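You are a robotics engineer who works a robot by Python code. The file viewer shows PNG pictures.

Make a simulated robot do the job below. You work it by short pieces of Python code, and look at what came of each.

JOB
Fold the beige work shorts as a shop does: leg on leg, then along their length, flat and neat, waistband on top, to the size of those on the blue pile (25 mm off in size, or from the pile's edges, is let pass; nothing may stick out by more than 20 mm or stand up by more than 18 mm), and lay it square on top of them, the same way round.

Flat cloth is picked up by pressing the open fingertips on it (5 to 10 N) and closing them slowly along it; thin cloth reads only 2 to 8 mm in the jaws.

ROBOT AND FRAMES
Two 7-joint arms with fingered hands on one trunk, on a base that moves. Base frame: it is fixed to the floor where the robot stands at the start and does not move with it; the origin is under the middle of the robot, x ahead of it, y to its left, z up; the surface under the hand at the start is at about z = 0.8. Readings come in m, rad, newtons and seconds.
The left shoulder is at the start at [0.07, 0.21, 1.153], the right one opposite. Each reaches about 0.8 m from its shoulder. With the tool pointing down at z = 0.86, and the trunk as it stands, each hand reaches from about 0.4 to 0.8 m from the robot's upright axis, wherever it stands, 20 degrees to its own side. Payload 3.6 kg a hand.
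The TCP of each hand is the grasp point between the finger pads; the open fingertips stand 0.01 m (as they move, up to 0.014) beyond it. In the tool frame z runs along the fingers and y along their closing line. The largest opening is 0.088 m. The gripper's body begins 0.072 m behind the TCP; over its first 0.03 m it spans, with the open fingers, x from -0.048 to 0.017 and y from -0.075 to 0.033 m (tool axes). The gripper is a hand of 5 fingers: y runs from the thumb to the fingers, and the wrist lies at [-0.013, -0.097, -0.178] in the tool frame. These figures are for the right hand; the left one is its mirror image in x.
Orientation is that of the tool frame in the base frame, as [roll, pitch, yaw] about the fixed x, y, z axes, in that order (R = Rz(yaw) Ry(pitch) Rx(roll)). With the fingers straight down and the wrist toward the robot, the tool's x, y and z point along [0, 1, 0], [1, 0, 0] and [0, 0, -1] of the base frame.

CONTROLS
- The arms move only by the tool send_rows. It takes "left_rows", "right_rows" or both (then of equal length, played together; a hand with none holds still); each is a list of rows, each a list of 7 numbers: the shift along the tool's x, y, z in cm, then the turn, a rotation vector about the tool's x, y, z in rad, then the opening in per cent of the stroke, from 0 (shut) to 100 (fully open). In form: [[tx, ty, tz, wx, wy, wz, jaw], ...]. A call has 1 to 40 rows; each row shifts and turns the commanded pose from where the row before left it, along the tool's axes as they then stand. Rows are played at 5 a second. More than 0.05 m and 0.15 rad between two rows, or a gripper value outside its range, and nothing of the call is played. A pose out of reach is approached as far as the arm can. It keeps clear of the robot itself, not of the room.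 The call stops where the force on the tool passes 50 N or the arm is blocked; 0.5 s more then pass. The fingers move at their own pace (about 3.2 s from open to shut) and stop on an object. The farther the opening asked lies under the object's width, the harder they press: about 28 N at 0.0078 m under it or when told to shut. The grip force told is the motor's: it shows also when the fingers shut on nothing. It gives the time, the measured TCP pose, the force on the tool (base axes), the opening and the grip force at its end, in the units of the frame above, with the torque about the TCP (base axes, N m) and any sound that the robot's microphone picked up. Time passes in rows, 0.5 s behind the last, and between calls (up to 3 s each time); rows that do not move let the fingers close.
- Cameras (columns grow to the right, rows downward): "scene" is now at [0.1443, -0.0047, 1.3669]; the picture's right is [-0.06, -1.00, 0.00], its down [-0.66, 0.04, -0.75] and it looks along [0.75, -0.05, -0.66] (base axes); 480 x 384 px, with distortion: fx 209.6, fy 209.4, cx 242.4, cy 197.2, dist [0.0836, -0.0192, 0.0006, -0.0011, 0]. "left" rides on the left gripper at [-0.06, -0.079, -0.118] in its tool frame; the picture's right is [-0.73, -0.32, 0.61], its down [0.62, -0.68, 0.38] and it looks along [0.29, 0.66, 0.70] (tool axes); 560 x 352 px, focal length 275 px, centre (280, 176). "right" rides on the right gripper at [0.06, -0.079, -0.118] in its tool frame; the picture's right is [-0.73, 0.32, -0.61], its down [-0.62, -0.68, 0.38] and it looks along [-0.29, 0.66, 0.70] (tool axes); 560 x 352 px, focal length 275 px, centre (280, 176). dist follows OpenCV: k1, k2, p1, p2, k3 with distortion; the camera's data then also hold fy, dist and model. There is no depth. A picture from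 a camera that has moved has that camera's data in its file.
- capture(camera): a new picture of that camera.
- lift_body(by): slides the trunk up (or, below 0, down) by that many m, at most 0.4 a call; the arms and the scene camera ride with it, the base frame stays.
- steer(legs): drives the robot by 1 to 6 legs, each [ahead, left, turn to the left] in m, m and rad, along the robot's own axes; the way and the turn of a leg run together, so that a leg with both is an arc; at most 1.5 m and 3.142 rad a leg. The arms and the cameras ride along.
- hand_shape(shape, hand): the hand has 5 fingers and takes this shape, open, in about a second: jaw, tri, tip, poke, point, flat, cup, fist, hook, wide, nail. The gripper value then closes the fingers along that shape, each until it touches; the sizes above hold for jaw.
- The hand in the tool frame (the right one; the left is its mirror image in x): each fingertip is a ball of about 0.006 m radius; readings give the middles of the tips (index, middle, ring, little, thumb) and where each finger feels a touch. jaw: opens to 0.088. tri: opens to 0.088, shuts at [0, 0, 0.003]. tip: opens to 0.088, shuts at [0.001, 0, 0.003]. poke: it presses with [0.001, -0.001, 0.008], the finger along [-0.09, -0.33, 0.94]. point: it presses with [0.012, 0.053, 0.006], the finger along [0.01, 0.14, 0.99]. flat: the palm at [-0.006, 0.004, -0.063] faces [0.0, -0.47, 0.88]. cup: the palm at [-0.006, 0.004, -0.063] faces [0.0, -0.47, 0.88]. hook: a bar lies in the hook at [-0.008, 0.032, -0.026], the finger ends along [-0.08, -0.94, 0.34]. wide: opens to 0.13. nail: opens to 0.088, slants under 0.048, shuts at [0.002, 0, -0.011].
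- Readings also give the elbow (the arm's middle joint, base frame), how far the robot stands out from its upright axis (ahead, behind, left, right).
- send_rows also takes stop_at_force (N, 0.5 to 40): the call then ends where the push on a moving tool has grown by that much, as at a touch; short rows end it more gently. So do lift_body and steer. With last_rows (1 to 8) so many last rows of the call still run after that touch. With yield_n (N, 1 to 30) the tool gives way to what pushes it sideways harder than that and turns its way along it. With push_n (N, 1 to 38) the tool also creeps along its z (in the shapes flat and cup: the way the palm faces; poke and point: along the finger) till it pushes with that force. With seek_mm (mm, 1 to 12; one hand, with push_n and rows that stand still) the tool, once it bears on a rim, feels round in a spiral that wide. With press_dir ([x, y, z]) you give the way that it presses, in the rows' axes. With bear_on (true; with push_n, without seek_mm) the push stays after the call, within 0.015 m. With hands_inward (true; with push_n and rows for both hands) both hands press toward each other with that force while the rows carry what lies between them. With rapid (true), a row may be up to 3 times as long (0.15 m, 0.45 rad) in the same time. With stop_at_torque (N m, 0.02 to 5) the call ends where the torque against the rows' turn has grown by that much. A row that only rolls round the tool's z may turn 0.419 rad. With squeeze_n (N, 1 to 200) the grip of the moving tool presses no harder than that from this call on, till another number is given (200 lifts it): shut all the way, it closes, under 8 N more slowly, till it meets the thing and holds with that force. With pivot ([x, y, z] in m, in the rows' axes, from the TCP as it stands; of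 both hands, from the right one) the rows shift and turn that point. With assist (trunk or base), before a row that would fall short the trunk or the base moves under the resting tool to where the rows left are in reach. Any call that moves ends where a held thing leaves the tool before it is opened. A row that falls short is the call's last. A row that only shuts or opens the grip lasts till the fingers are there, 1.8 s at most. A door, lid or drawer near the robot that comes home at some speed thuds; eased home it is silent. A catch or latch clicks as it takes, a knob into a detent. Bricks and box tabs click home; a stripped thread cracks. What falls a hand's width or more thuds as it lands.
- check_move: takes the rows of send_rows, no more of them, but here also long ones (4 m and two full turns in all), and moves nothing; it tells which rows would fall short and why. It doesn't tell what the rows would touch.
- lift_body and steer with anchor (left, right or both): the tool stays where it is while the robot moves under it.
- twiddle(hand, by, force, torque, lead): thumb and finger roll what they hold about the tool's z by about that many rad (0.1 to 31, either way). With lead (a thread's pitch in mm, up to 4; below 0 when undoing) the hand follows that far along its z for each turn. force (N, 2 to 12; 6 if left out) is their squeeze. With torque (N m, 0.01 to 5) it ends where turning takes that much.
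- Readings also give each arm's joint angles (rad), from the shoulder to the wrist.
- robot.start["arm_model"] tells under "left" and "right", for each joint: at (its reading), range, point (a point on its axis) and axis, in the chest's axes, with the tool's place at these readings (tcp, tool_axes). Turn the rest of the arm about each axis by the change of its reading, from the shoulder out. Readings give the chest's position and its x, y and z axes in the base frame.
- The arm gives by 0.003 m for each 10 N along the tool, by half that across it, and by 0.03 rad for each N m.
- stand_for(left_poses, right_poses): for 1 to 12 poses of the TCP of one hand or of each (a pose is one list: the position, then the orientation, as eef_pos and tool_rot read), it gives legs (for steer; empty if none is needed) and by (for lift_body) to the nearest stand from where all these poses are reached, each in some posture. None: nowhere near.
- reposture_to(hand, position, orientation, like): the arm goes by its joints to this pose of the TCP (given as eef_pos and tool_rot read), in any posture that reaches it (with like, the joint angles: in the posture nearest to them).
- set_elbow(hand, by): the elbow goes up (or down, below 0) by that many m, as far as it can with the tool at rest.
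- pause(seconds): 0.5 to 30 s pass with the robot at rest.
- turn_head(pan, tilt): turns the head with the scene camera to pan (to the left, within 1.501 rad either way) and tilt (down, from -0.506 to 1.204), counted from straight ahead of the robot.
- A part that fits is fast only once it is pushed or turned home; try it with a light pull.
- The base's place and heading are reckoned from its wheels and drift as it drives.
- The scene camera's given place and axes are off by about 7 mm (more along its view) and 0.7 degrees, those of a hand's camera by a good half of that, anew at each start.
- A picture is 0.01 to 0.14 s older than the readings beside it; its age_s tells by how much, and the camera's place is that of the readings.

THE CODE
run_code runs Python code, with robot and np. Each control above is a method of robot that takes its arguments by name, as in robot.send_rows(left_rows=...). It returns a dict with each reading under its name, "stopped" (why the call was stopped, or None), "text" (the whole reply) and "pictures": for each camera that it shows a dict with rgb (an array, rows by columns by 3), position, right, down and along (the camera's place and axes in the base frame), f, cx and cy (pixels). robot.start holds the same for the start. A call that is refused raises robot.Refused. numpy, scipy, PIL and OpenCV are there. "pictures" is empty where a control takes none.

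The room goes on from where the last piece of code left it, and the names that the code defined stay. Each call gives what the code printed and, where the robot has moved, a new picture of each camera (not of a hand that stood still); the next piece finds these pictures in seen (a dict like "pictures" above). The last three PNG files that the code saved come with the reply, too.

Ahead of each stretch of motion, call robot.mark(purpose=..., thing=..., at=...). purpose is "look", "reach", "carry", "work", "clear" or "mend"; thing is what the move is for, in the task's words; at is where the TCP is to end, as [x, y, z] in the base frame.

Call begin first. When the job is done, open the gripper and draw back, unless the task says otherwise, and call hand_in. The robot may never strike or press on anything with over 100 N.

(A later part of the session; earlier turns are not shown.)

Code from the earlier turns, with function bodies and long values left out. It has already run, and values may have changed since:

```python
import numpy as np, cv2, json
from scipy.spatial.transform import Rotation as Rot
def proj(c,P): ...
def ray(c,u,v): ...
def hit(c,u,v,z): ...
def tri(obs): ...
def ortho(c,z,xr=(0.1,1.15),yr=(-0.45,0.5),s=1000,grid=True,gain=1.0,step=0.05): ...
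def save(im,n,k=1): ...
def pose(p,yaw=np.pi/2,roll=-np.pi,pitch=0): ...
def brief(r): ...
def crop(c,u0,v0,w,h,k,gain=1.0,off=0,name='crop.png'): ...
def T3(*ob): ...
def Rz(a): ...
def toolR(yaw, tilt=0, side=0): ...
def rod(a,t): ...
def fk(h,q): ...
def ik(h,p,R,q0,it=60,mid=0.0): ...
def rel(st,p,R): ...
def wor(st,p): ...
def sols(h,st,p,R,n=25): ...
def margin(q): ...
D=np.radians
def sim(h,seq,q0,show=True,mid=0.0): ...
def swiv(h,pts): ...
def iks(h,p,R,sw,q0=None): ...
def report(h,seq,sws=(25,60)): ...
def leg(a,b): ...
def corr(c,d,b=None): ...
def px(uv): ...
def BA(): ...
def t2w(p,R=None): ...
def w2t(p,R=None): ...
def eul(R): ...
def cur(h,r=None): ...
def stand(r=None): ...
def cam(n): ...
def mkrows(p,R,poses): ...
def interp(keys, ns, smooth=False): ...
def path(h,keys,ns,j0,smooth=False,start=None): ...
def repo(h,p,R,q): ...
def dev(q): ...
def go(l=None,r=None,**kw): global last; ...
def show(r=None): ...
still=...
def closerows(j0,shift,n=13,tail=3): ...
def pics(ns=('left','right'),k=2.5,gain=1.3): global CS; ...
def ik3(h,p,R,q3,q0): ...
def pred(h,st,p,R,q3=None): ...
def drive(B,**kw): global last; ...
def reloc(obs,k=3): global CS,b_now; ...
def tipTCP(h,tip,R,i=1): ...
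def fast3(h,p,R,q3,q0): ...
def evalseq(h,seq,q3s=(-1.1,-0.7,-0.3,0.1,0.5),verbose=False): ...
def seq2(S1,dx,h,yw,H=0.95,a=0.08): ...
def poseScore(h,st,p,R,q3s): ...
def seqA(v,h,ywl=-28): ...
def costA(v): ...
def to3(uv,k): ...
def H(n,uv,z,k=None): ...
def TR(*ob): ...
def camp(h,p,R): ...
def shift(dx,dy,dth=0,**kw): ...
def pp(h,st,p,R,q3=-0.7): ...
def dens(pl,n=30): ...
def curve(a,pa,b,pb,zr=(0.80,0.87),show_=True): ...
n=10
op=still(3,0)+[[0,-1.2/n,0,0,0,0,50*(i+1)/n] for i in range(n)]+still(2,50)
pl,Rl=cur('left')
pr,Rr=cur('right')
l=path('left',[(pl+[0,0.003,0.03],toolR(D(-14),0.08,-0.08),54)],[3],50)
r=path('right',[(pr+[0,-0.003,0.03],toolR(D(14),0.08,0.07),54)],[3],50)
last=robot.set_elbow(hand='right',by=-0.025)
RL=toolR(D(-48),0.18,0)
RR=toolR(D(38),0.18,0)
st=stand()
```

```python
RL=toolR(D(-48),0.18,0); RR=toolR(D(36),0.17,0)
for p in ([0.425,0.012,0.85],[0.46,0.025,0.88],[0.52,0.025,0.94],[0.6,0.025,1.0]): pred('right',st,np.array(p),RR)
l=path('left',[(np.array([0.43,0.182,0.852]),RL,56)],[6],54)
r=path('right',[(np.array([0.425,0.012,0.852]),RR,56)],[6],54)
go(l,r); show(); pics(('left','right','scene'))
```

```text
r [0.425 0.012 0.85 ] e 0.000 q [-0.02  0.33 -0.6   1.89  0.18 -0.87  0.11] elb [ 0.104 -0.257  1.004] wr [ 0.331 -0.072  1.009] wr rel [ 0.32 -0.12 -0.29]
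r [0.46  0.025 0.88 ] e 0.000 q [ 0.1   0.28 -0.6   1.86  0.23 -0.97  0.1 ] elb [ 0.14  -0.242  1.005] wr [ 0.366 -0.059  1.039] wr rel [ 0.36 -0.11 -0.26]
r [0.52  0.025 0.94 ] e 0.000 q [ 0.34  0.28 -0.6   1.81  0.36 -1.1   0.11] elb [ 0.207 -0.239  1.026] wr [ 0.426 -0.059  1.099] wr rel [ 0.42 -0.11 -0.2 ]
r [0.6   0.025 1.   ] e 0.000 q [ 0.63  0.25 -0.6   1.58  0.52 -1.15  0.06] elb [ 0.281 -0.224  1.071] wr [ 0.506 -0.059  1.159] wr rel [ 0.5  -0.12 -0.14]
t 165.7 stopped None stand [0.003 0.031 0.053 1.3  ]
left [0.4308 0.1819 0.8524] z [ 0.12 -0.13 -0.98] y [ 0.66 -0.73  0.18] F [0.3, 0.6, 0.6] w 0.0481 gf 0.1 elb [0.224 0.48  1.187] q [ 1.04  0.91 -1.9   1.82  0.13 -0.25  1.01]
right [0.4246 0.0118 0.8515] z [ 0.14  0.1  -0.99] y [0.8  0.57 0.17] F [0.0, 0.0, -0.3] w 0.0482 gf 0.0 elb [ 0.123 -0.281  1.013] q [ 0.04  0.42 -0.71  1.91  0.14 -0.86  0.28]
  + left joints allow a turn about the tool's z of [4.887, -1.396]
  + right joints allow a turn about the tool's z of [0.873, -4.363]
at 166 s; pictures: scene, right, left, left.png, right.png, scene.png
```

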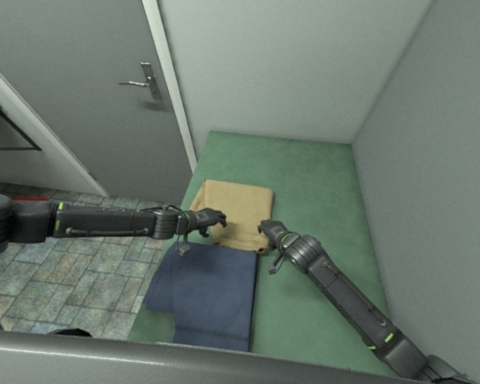

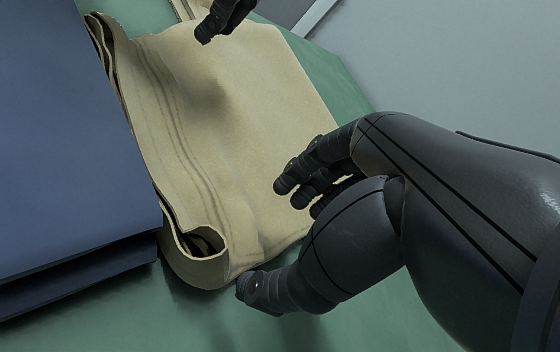

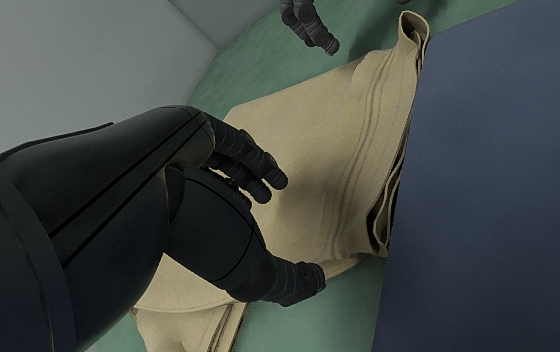

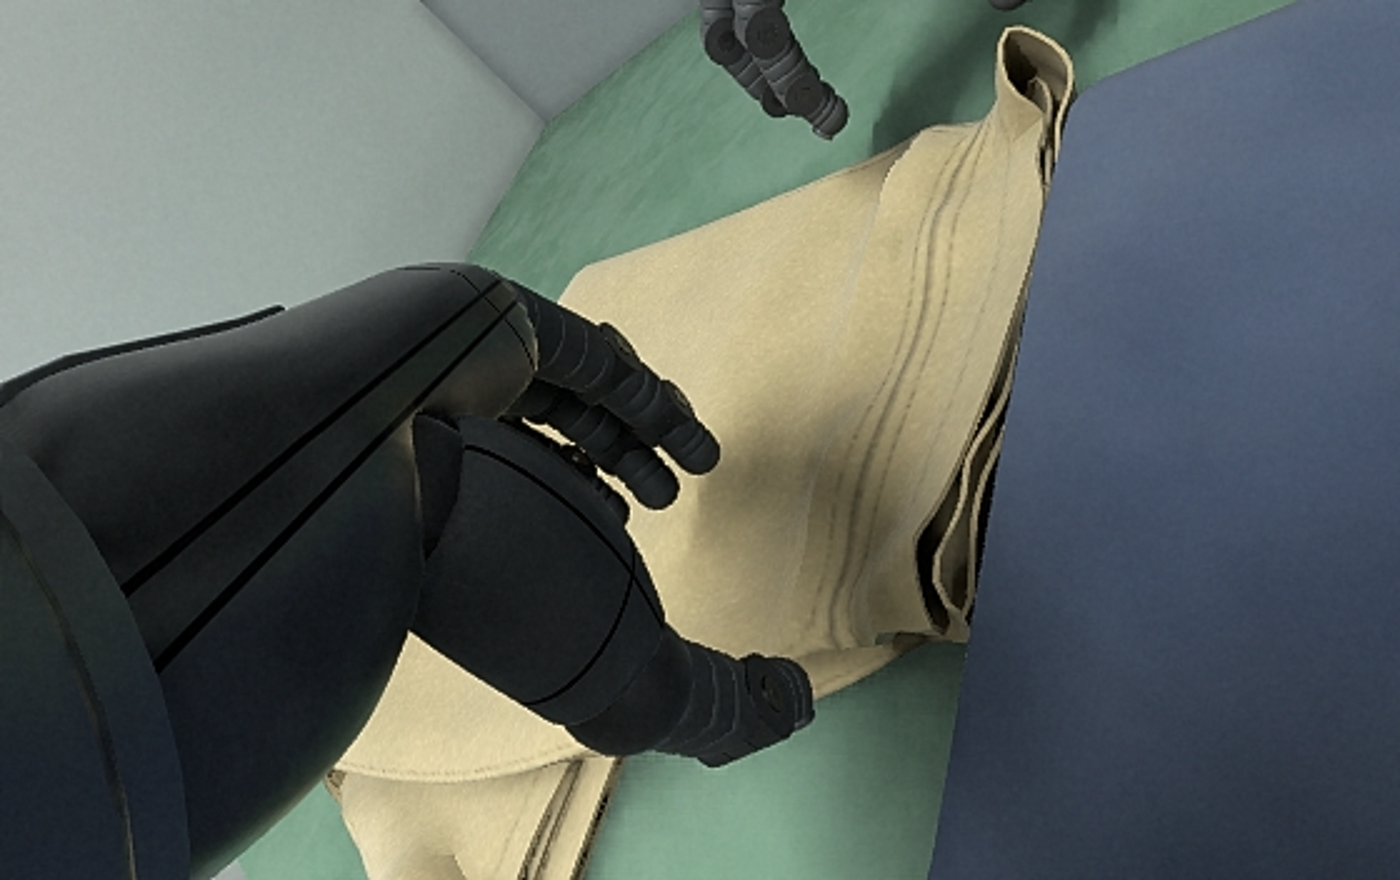

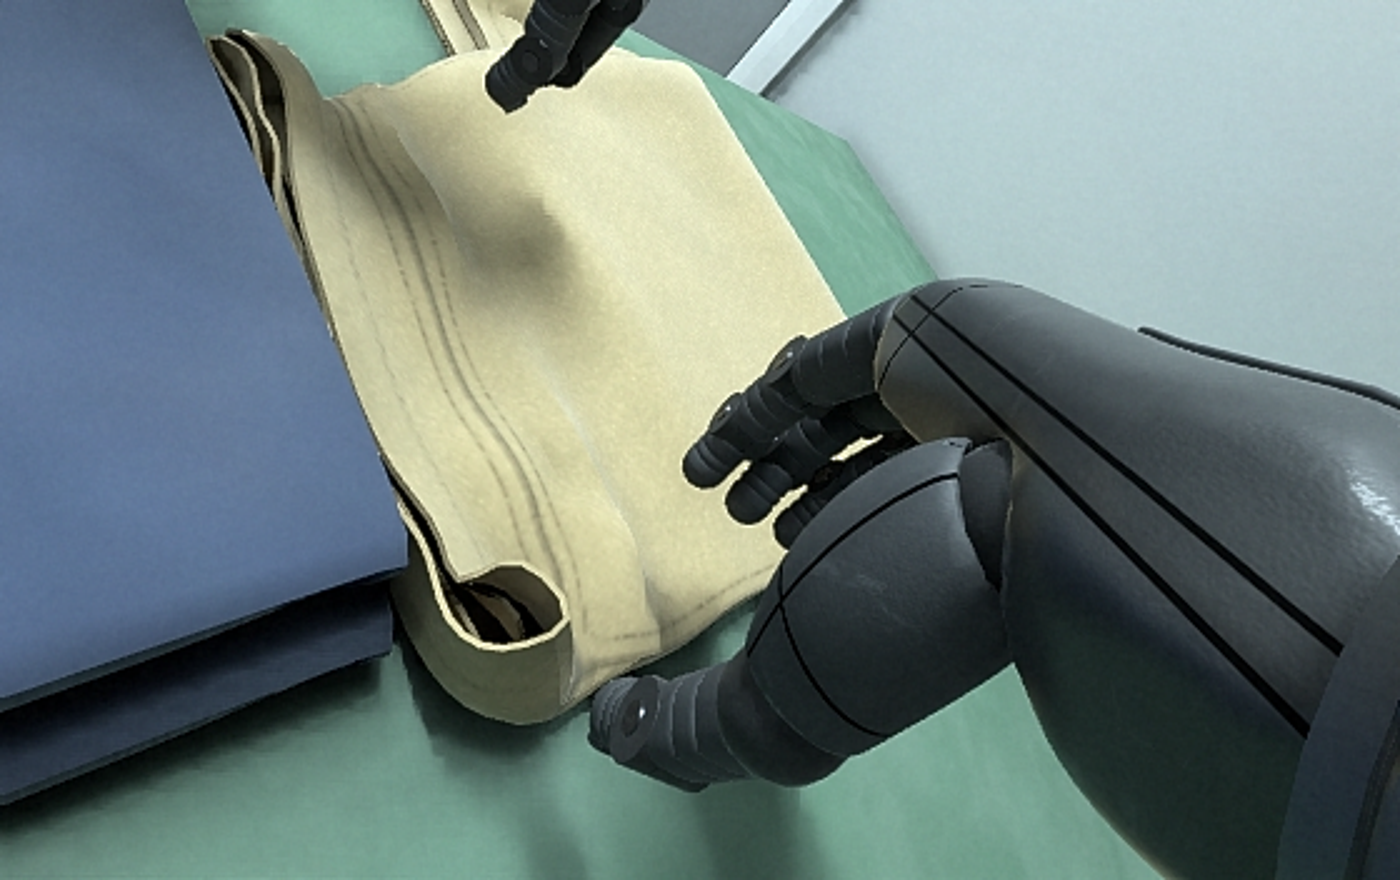

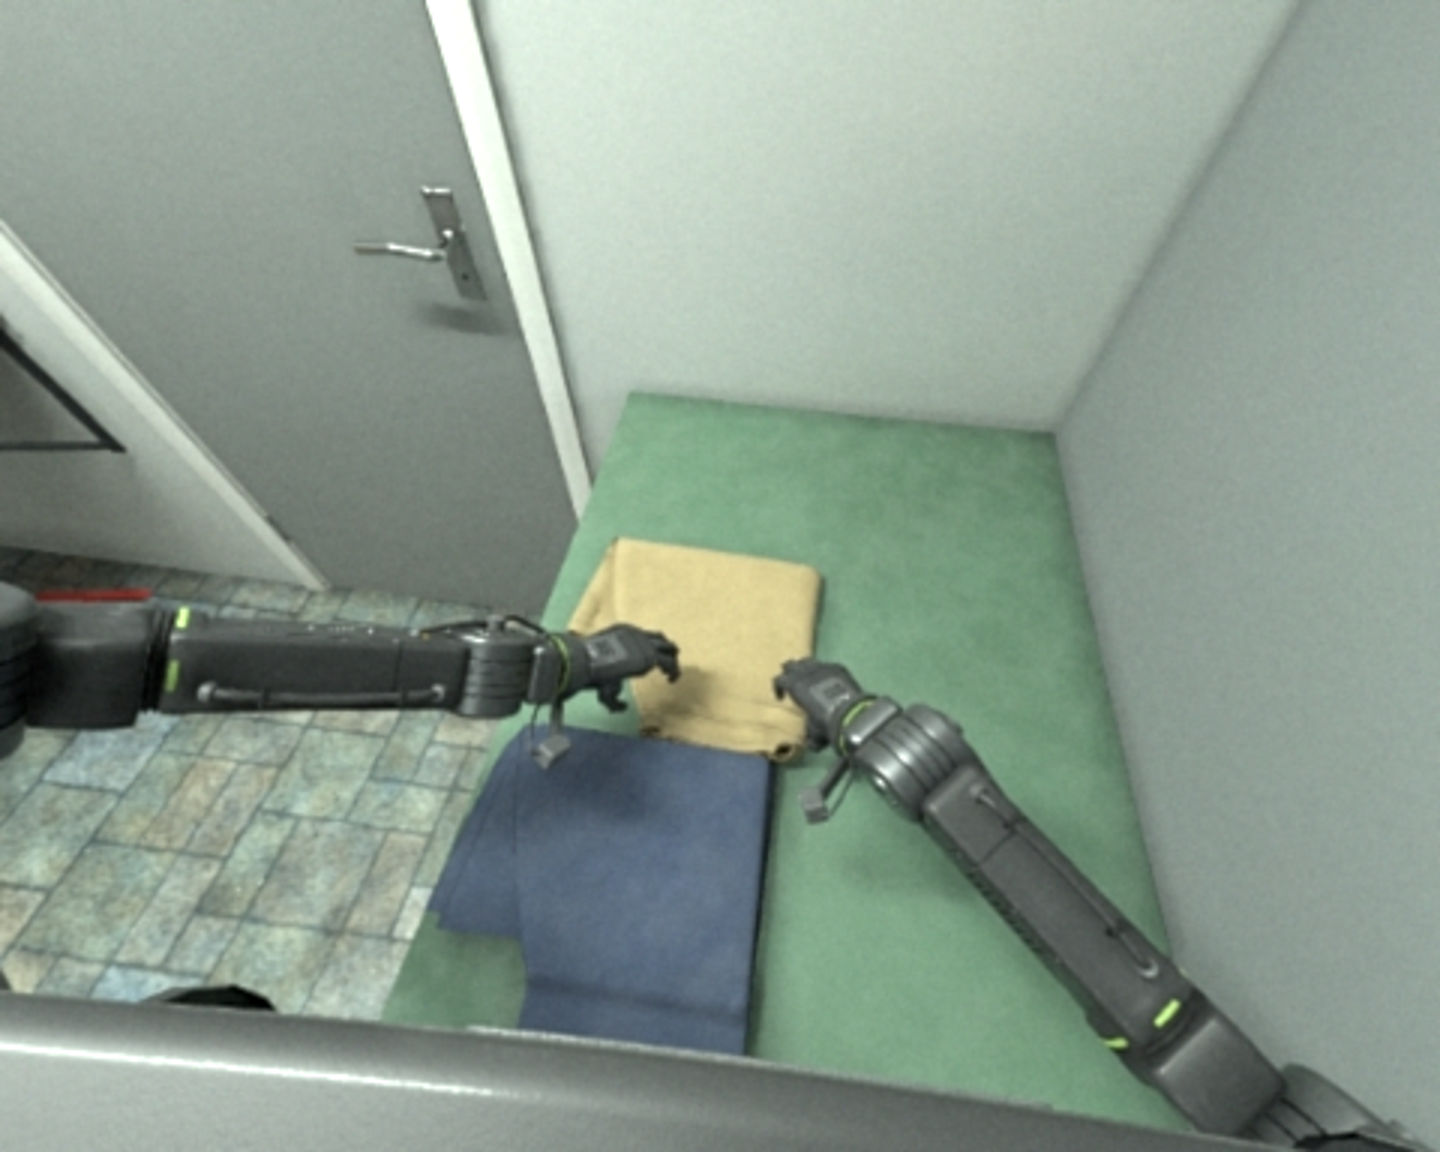

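```python
for uv in [(815,695),(870,672),(920,645),(965,642),(880,635),(810,655),(610,757),(590,757)]: print('L',uv,np.round(H('left',uv,0.805),3),np.round(H('left',uv,0.815),3))
for uv in [(395,610),(430,680),(480,712),(530,722),(590,695),(660,657),(760,595)]: print('R',uv,np.round(H('right',uv,0.805),3),np.round(H('right',uv,0.815),3))
print('crease corner top',TR(('left',(1015,28)),('right',(555,640))))
print('outer corner top',TR(('left',(945,632)),('right',(235,32))),TR(('left',(965,618)),('right',(212,42))))
print('pile corner',TR(('left',(1080,95)),('right',(405,565))))
for h in ('left','right'):
    p,R=cur(h); print(h,[np.round(p+R@np.array(t),3) for t in last[h+'_fingertips']])
last=robot.set_elbow(hand='right',by=-0.022); show()
```

```text
L (815, 695) [0.43  0.199 0.805] [0.422 0.2   0.815]
L (870, 672) [0.416 0.191 0.805] [0.409 0.193 0.815]
L (920, 645) [0.405 0.182 0.805] [0.399 0.185 0.815]
L (965, 642) [0.394 0.18  0.805] [0.389 0.183 0.815]
L (880, 635) [0.416 0.182 0.805] [0.409 0.184 0.815]
L (810, 655) [0.434 0.19  0.805] [0.427 0.192 0.815]
L (610, 757) [0.496 0.231 0.805] [0.484 0.23  0.815]
L (590, 757) [0.505 0.234 0.805] [0.492 0.233 0.815]
R (395, 610) [0.386 0.034 0.805] [0.381 0.032 0.815]
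R (430, 680) [0.387 0.017 0.805] [0.382 0.016 0.815]
R (480, 712) [0.395 0.006 0.805] [0.389 0.006 0.815]
R (530, 722) [ 0.405 -0.001  0.805] [ 0.399 -0.     0.815]
R (590, 695) [ 0.423 -0.002  0.805] [ 0.416 -0.002  0.815]
R (660, 657) [ 0.45  -0.003  0.805] [ 0.441 -0.003  0.815]
R (760, 595) [ 0.505 -0.002  0.805] [ 0.492 -0.002  0.815]
crease corner top (array([0.3953, 0.0114, 0.8397]), [array([0.3, 0. ]), array([ 0.3, -0.2])])
outer corner top (array([0.3906, 0.184 , 0.8263]), [array([-4.8, -1.6]), array([-4.2,  0.2])]) (array([0.3864, 0.1806, 0.8247]), [array([-1.9, -0.6]), array([-1.7,  0.1])])
pile corner (array([0.3792, 0.0372, 0.8284]), [array([-0.3, -0. ]), array([-0.3,  0.1])])
left [array([0.447, 0.155, 0.855]), array([0.457, 0.166, 0.855]), array([0.469, 0.174, 0.858]), array([0.478, 0.184, 0.868]), array([0.411, 0.204, 0.845])]
right [array([0.446, 0.033, 0.854]), array([0.453, 0.022, 0.853]), array([0.461, 0.01 , 0.856]), array([ 0.47 , -0.   ,  0.867]), array([ 0.4  , -0.006,  0.845])]
t 166.9 stopped None stand [0.003 0.031 0.053 1.3  ]
left [0.431  0.1817 0.8522] z [ 0.12 -0.13 -0.98] y [ 0.66 -0.73  0.18] F [0.0, 1.0, 0.7] w 0.0481 gf 0.0 elb [0.224 0.479 1.187] q [ 1.05  0.91 -1.9   1.82  0.13 -0.25  1.01]
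right [0.4253 0.0123 0.8516] z [ 0.14  0.1  -0.99] y [0.8  0.58 0.17] F [-0.2, -0.6, -0.2] w 0.0482 gf 0.1 elb [ 0.08  -0.225  0.996] q [-0.1   0.2  -0.47  1.91  0.2  -0.91 -0.09]
at 167 s; pictures: scene
```

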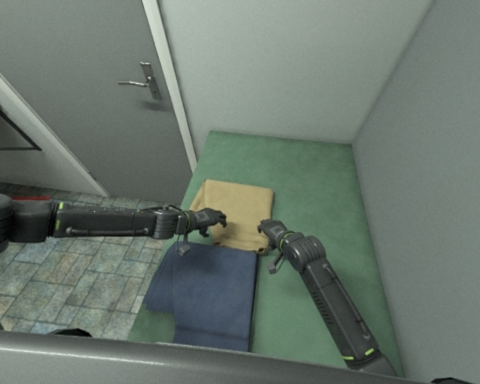

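```python
RL=toolR(D(-50),0.18,0); RR=toolR(D(48),0.18,0)
robot.mark(purpose='mend',thing='waistband corners of the beige shorts',at=list(w2t([0.425,0.009,0.815])))
l=path('left',[(np.array([0.429,0.180,0.84]),RL,54),(np.array([0.429,0.180,0.819]),RL,54)],[3,3],56)
r=path('right',[(np.array([0.424,0.007,0.84]),RR,54),(np.array([0.424,0.007,0.819]),RR,54)],[3,3],56)
go(l,r); show()
go(still(5,54),still(5,54),push_n=7); show(); pics()
for h in ('left','right'):
    p,R=cur(h); print(h,[np.round(p+R@np.array(t),3) for t in last[h+'_fingertips']])
```

```text
t 168.5 stopped None stand [0.003 0.031 0.053 1.3  ]
left [0.4282 0.1801 0.8189] z [ 0.11 -0.14 -0.98] y [ 0.63 -0.75  0.18] F [0.1, 1.4, 1.2] w 0.0473 gf 0.1 elb [0.223 0.468 1.165] q [ 0.95  0.86 -1.86  1.7   0.08 -0.17  0.99]
right [0.4233 0.007  0.8192] z [ 0.12  0.13 -0.98] y [0.66 0.73 0.18] F [0.0, -0.8, -0.2] w 0.0475 gf 0.2 elb [ 0.106 -0.263  1.005] q [-0.02  0.34 -0.55  1.77  0.48 -0.77 -0.28]
  + left joints allow a turn about the tool's z of [4.887, -1.571]
  + right joints allow a turn about the tool's z of [0.698, -4.014]
t 170.2 stopped None stand [0.001 0.031 0.053 1.3  ]
left [0.4284 0.179  0.8154] z [ 0.11 -0.14 -0.98] y [ 0.63 -0.75  0.18] F [-0.3, 1.7, 4.9] w 0.0475 gf 0.0 elb [0.224 0.465 1.162] q [ 0.95  0.85 -1.86  1.68  0.08 -0.17  0.99]
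right [0.424  0.0077 0.8152] z [ 0.12  0.13 -0.98] y [0.66 0.73 0.17] F [-0.6, -2.3, 8.9] w 0.0479 gf 0.0 elb [ 0.109 -0.261  1.005] q [-0.01  0.34 -0.56  1.75  0.49 -0.76 -0.29]
  + left_mean force [-0.01, 1.28, 2.29]
  + left_touch [None, None, None, None, [-0.0035, -0.0342, 0.0083]]
  + right_mean force [-0.88, -1.69, 4.71]
  + right_touch [None, None, None, None, [0.0026, -0.0333, 0.0095]]
  + left joints allow a turn about the tool's z of [4.887, -1.571]
  + right joints allow a turn about the tool's z of [0.698, -4.014]
left [array([0.443, 0.153, 0.817]), array([0.454, 0.162, 0.817]), array([0.464, 0.171, 0.821]), array([0.474, 0.18 , 0.831]), array([0.409, 0.202, 0.808])]
right [array([0.441, 0.032, 0.818]), array([0.45 , 0.024, 0.817]), array([0.46 , 0.014, 0.82 ]), array([0.471, 0.006, 0.831]), array([ 0.405, -0.016,  0.807])]
at 170 s; pictures: scene, right, left, left.png, right.png
```

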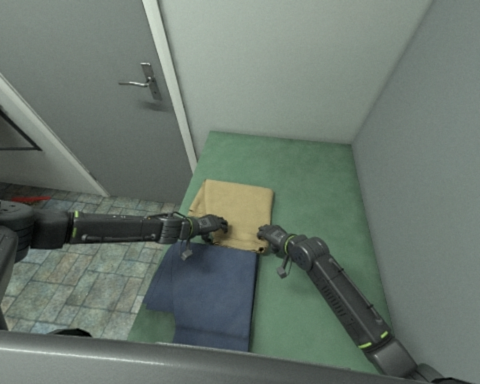

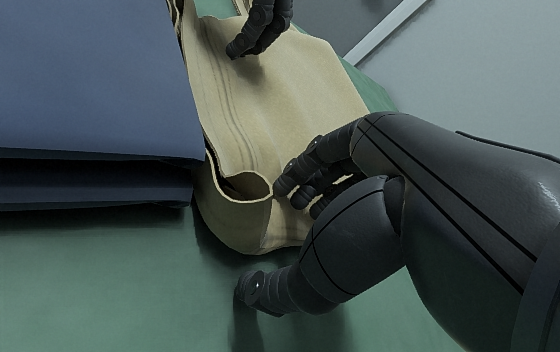

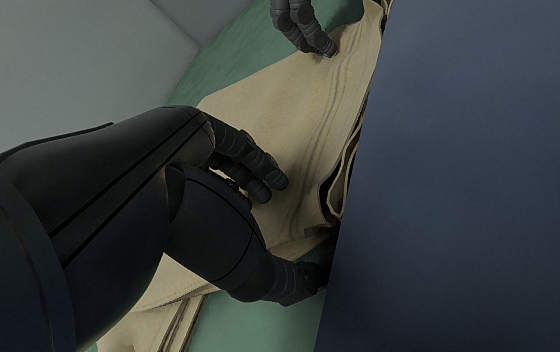

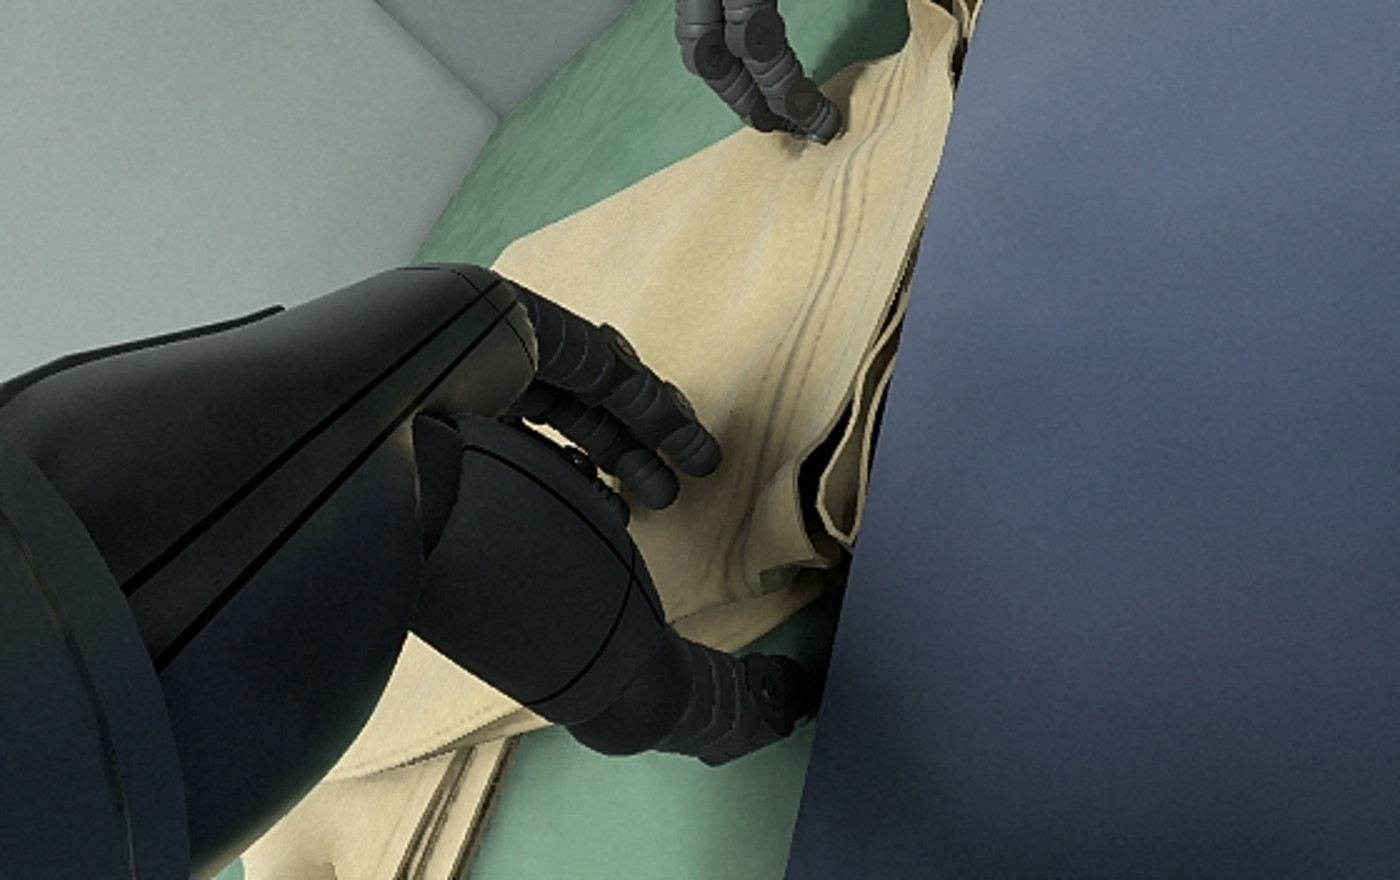

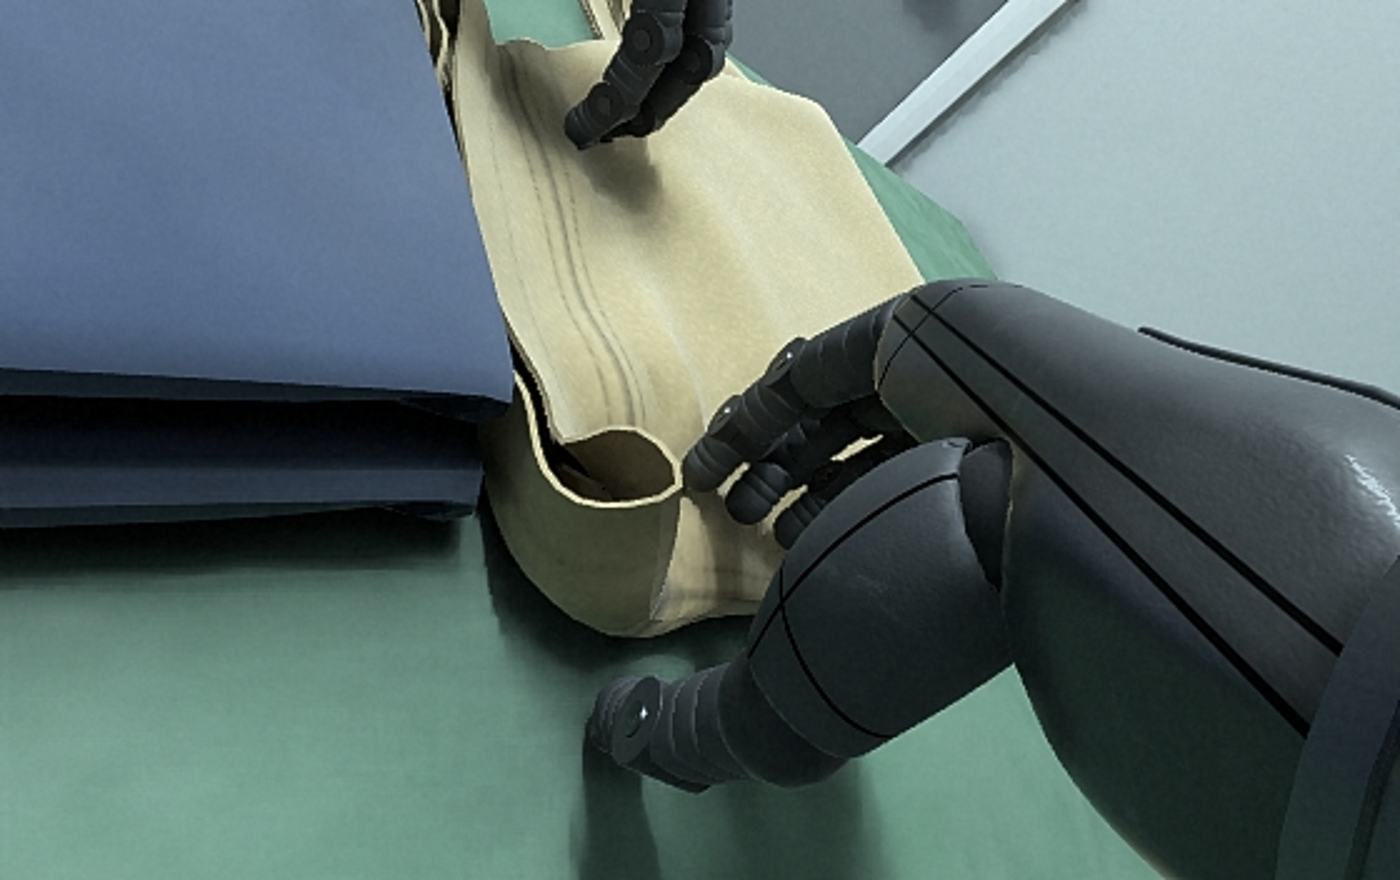

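```python
rows=closerows(54,-0.018,13)
go(rows,rows,push_n=6); show(); pics()
for h in ('left','right'):
    p,R=cur(h); print(h,[np.round(p+R@np.array(t),3) for t in last[h+'_fingertips']])
```

```text
t 173.8 stopped None stand [0.002 0.031 0.053 1.3  ]
left [0.4409 0.1652 0.8116] z [ 0.12 -0.14 -0.98] y [ 0.63 -0.75  0.18] F [0.0, 2.5, 4.5] w 0.0085 gf 28.3 elb [0.235 0.453 1.157] q [ 0.95  0.79 -1.86  1.63  0.1  -0.17  1.  ]
right [0.4373 0.0221 0.8113] z [ 0.12  0.13 -0.98] y [0.66 0.73 0.18] F [-1.4, -1.5, 4.8] w 0.0077 gf 27.7 elb [ 0.121 -0.248  1.003] q [ 0.04  0.29 -0.57  1.68  0.48 -0.74 -0.29]
  + left_mean force [0.33, 2.53, 4.34]
  + right_mean force [-1.61, -1.67, 4.56]
  + left joints allow a turn about the tool's z of [4.887, -1.571]
  + right joints allow a turn about the tool's z of [0.524, -3.665]
left [array([0.44 , 0.149, 0.81 ]), array([0.455, 0.161, 0.811]), array([0.463, 0.174, 0.811]), array([0.472, 0.184, 0.823]), array([0.438, 0.162, 0.812])]
right [array([0.442, 0.036, 0.81 ]), array([0.451, 0.024, 0.81 ]), array([0.458, 0.01 , 0.811]), array([0.467, 0.   , 0.822]), array([0.434, 0.024, 0.812])]
at 174 s; pictures: scene, right, left, left.png, right.png
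```

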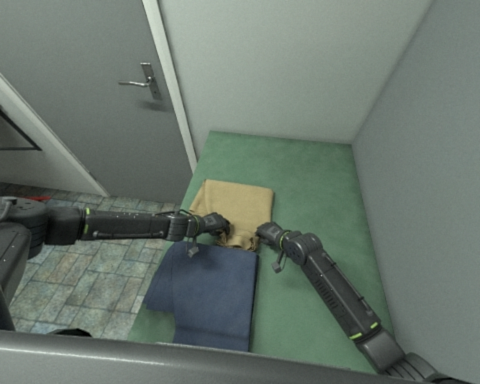

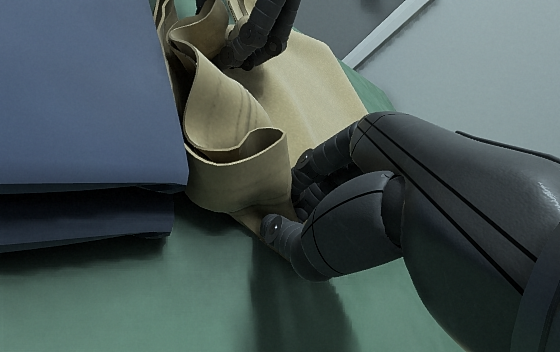

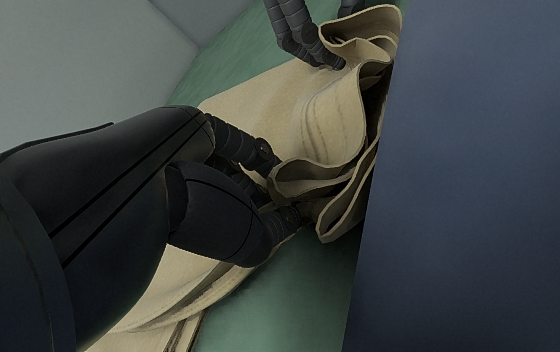

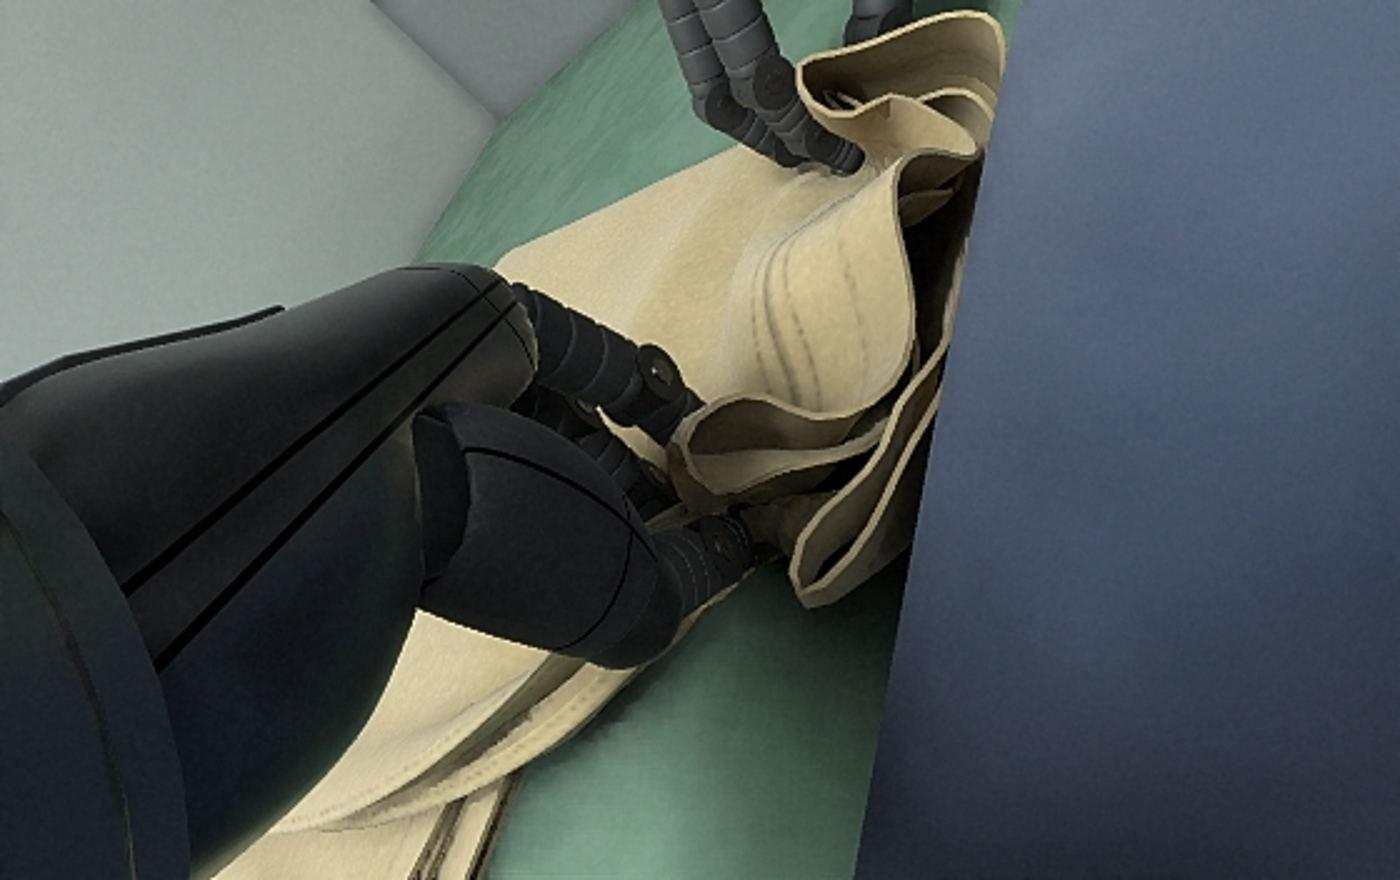

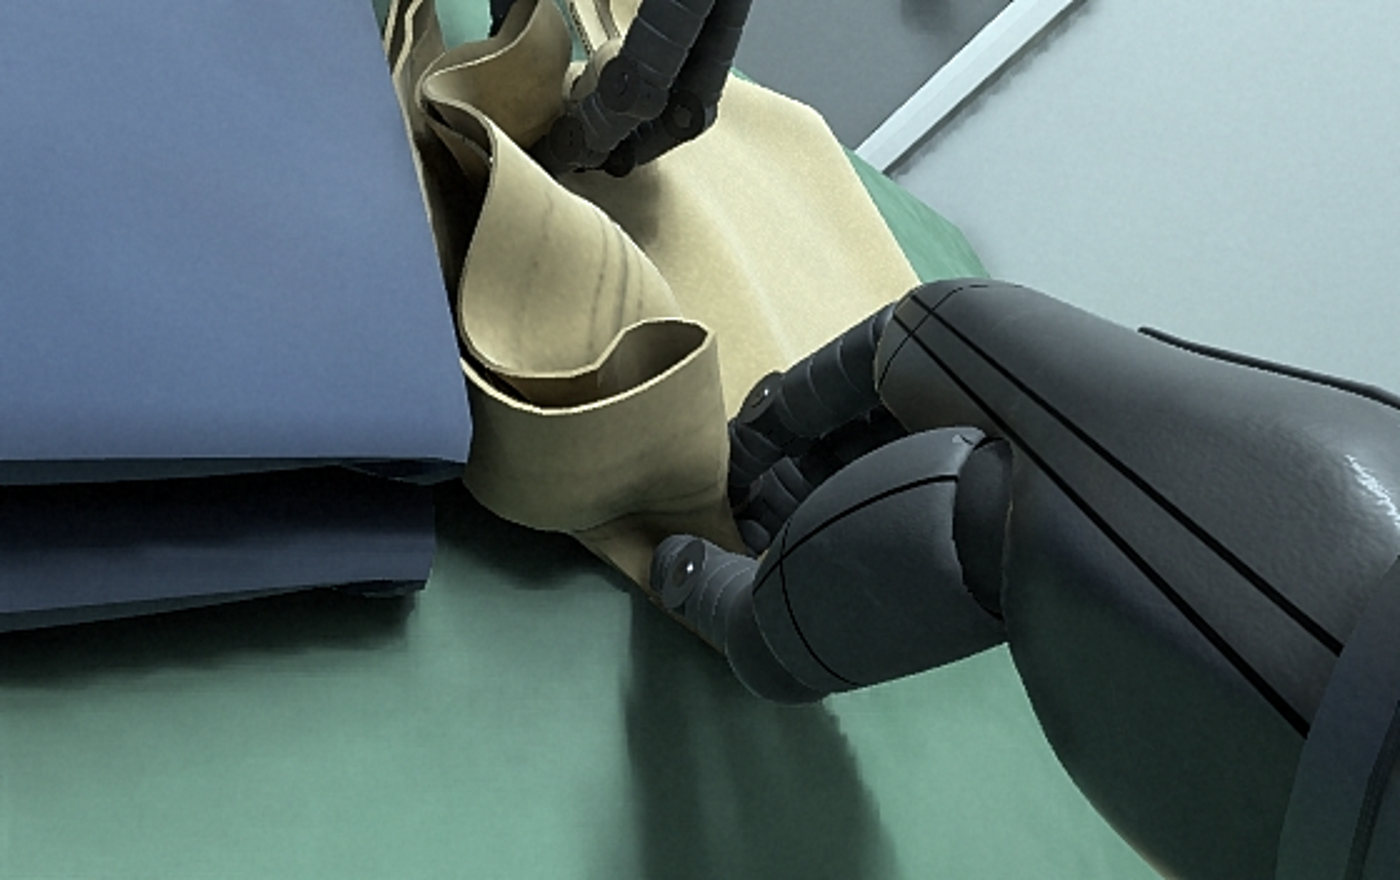

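```python
def lean(R,t): return Rot.from_euler('y',-t).as_matrix()@R
RL=toolR(D(-50),0.18,0); RR=toolR(D(48),0.18,0)
robot.mark(purpose='mend',thing='waistband of the beige shorts',at=list(w2t([0.485,0.012,0.875])))
l=path('left',[(np.array([0.445,0.168,0.825]),RL,0),(np.array([0.485,0.175,0.875]),RL,0)],[2,5],0)
r=path('right',[(np.array([0.442,0.019,0.825]),RR,0),(np.array([0.482,0.013,0.875]),RR,0)],[2,5],0)
go(l,r); show(); pics(('left','right','scene'))
```

```text
t 175.8 stopped None stand [0.004 0.031 0.053 1.3  ]
left [0.4851 0.1743 0.8723] z [ 0.11 -0.13 -0.98] y [ 0.63 -0.76  0.17] F [0.0, 0.2, -0.1] w 0.0047 gf 28.0 elb [0.271 0.454 1.221] q [ 1.29  0.78 -2.09  1.68  0.31 -0.14  1.01]
right [0.4817 0.0128 0.8714] z [ 0.12  0.13 -0.98] y [0.66 0.73 0.18] F [-0.6, 0.4, -0.8] w 0.005 gf 27.9 elb [ 0.162 -0.254  1.013] q [ 0.18  0.32 -0.54  1.75  0.56 -0.92 -0.26]
  + left joints allow a turn about the tool's z of [5.061, -1.396]
  + right joints allow a turn about the tool's z of [0.873, -3.316]
at 176 s; pictures: scene, right, left, left.png, right.png, scene.png
```

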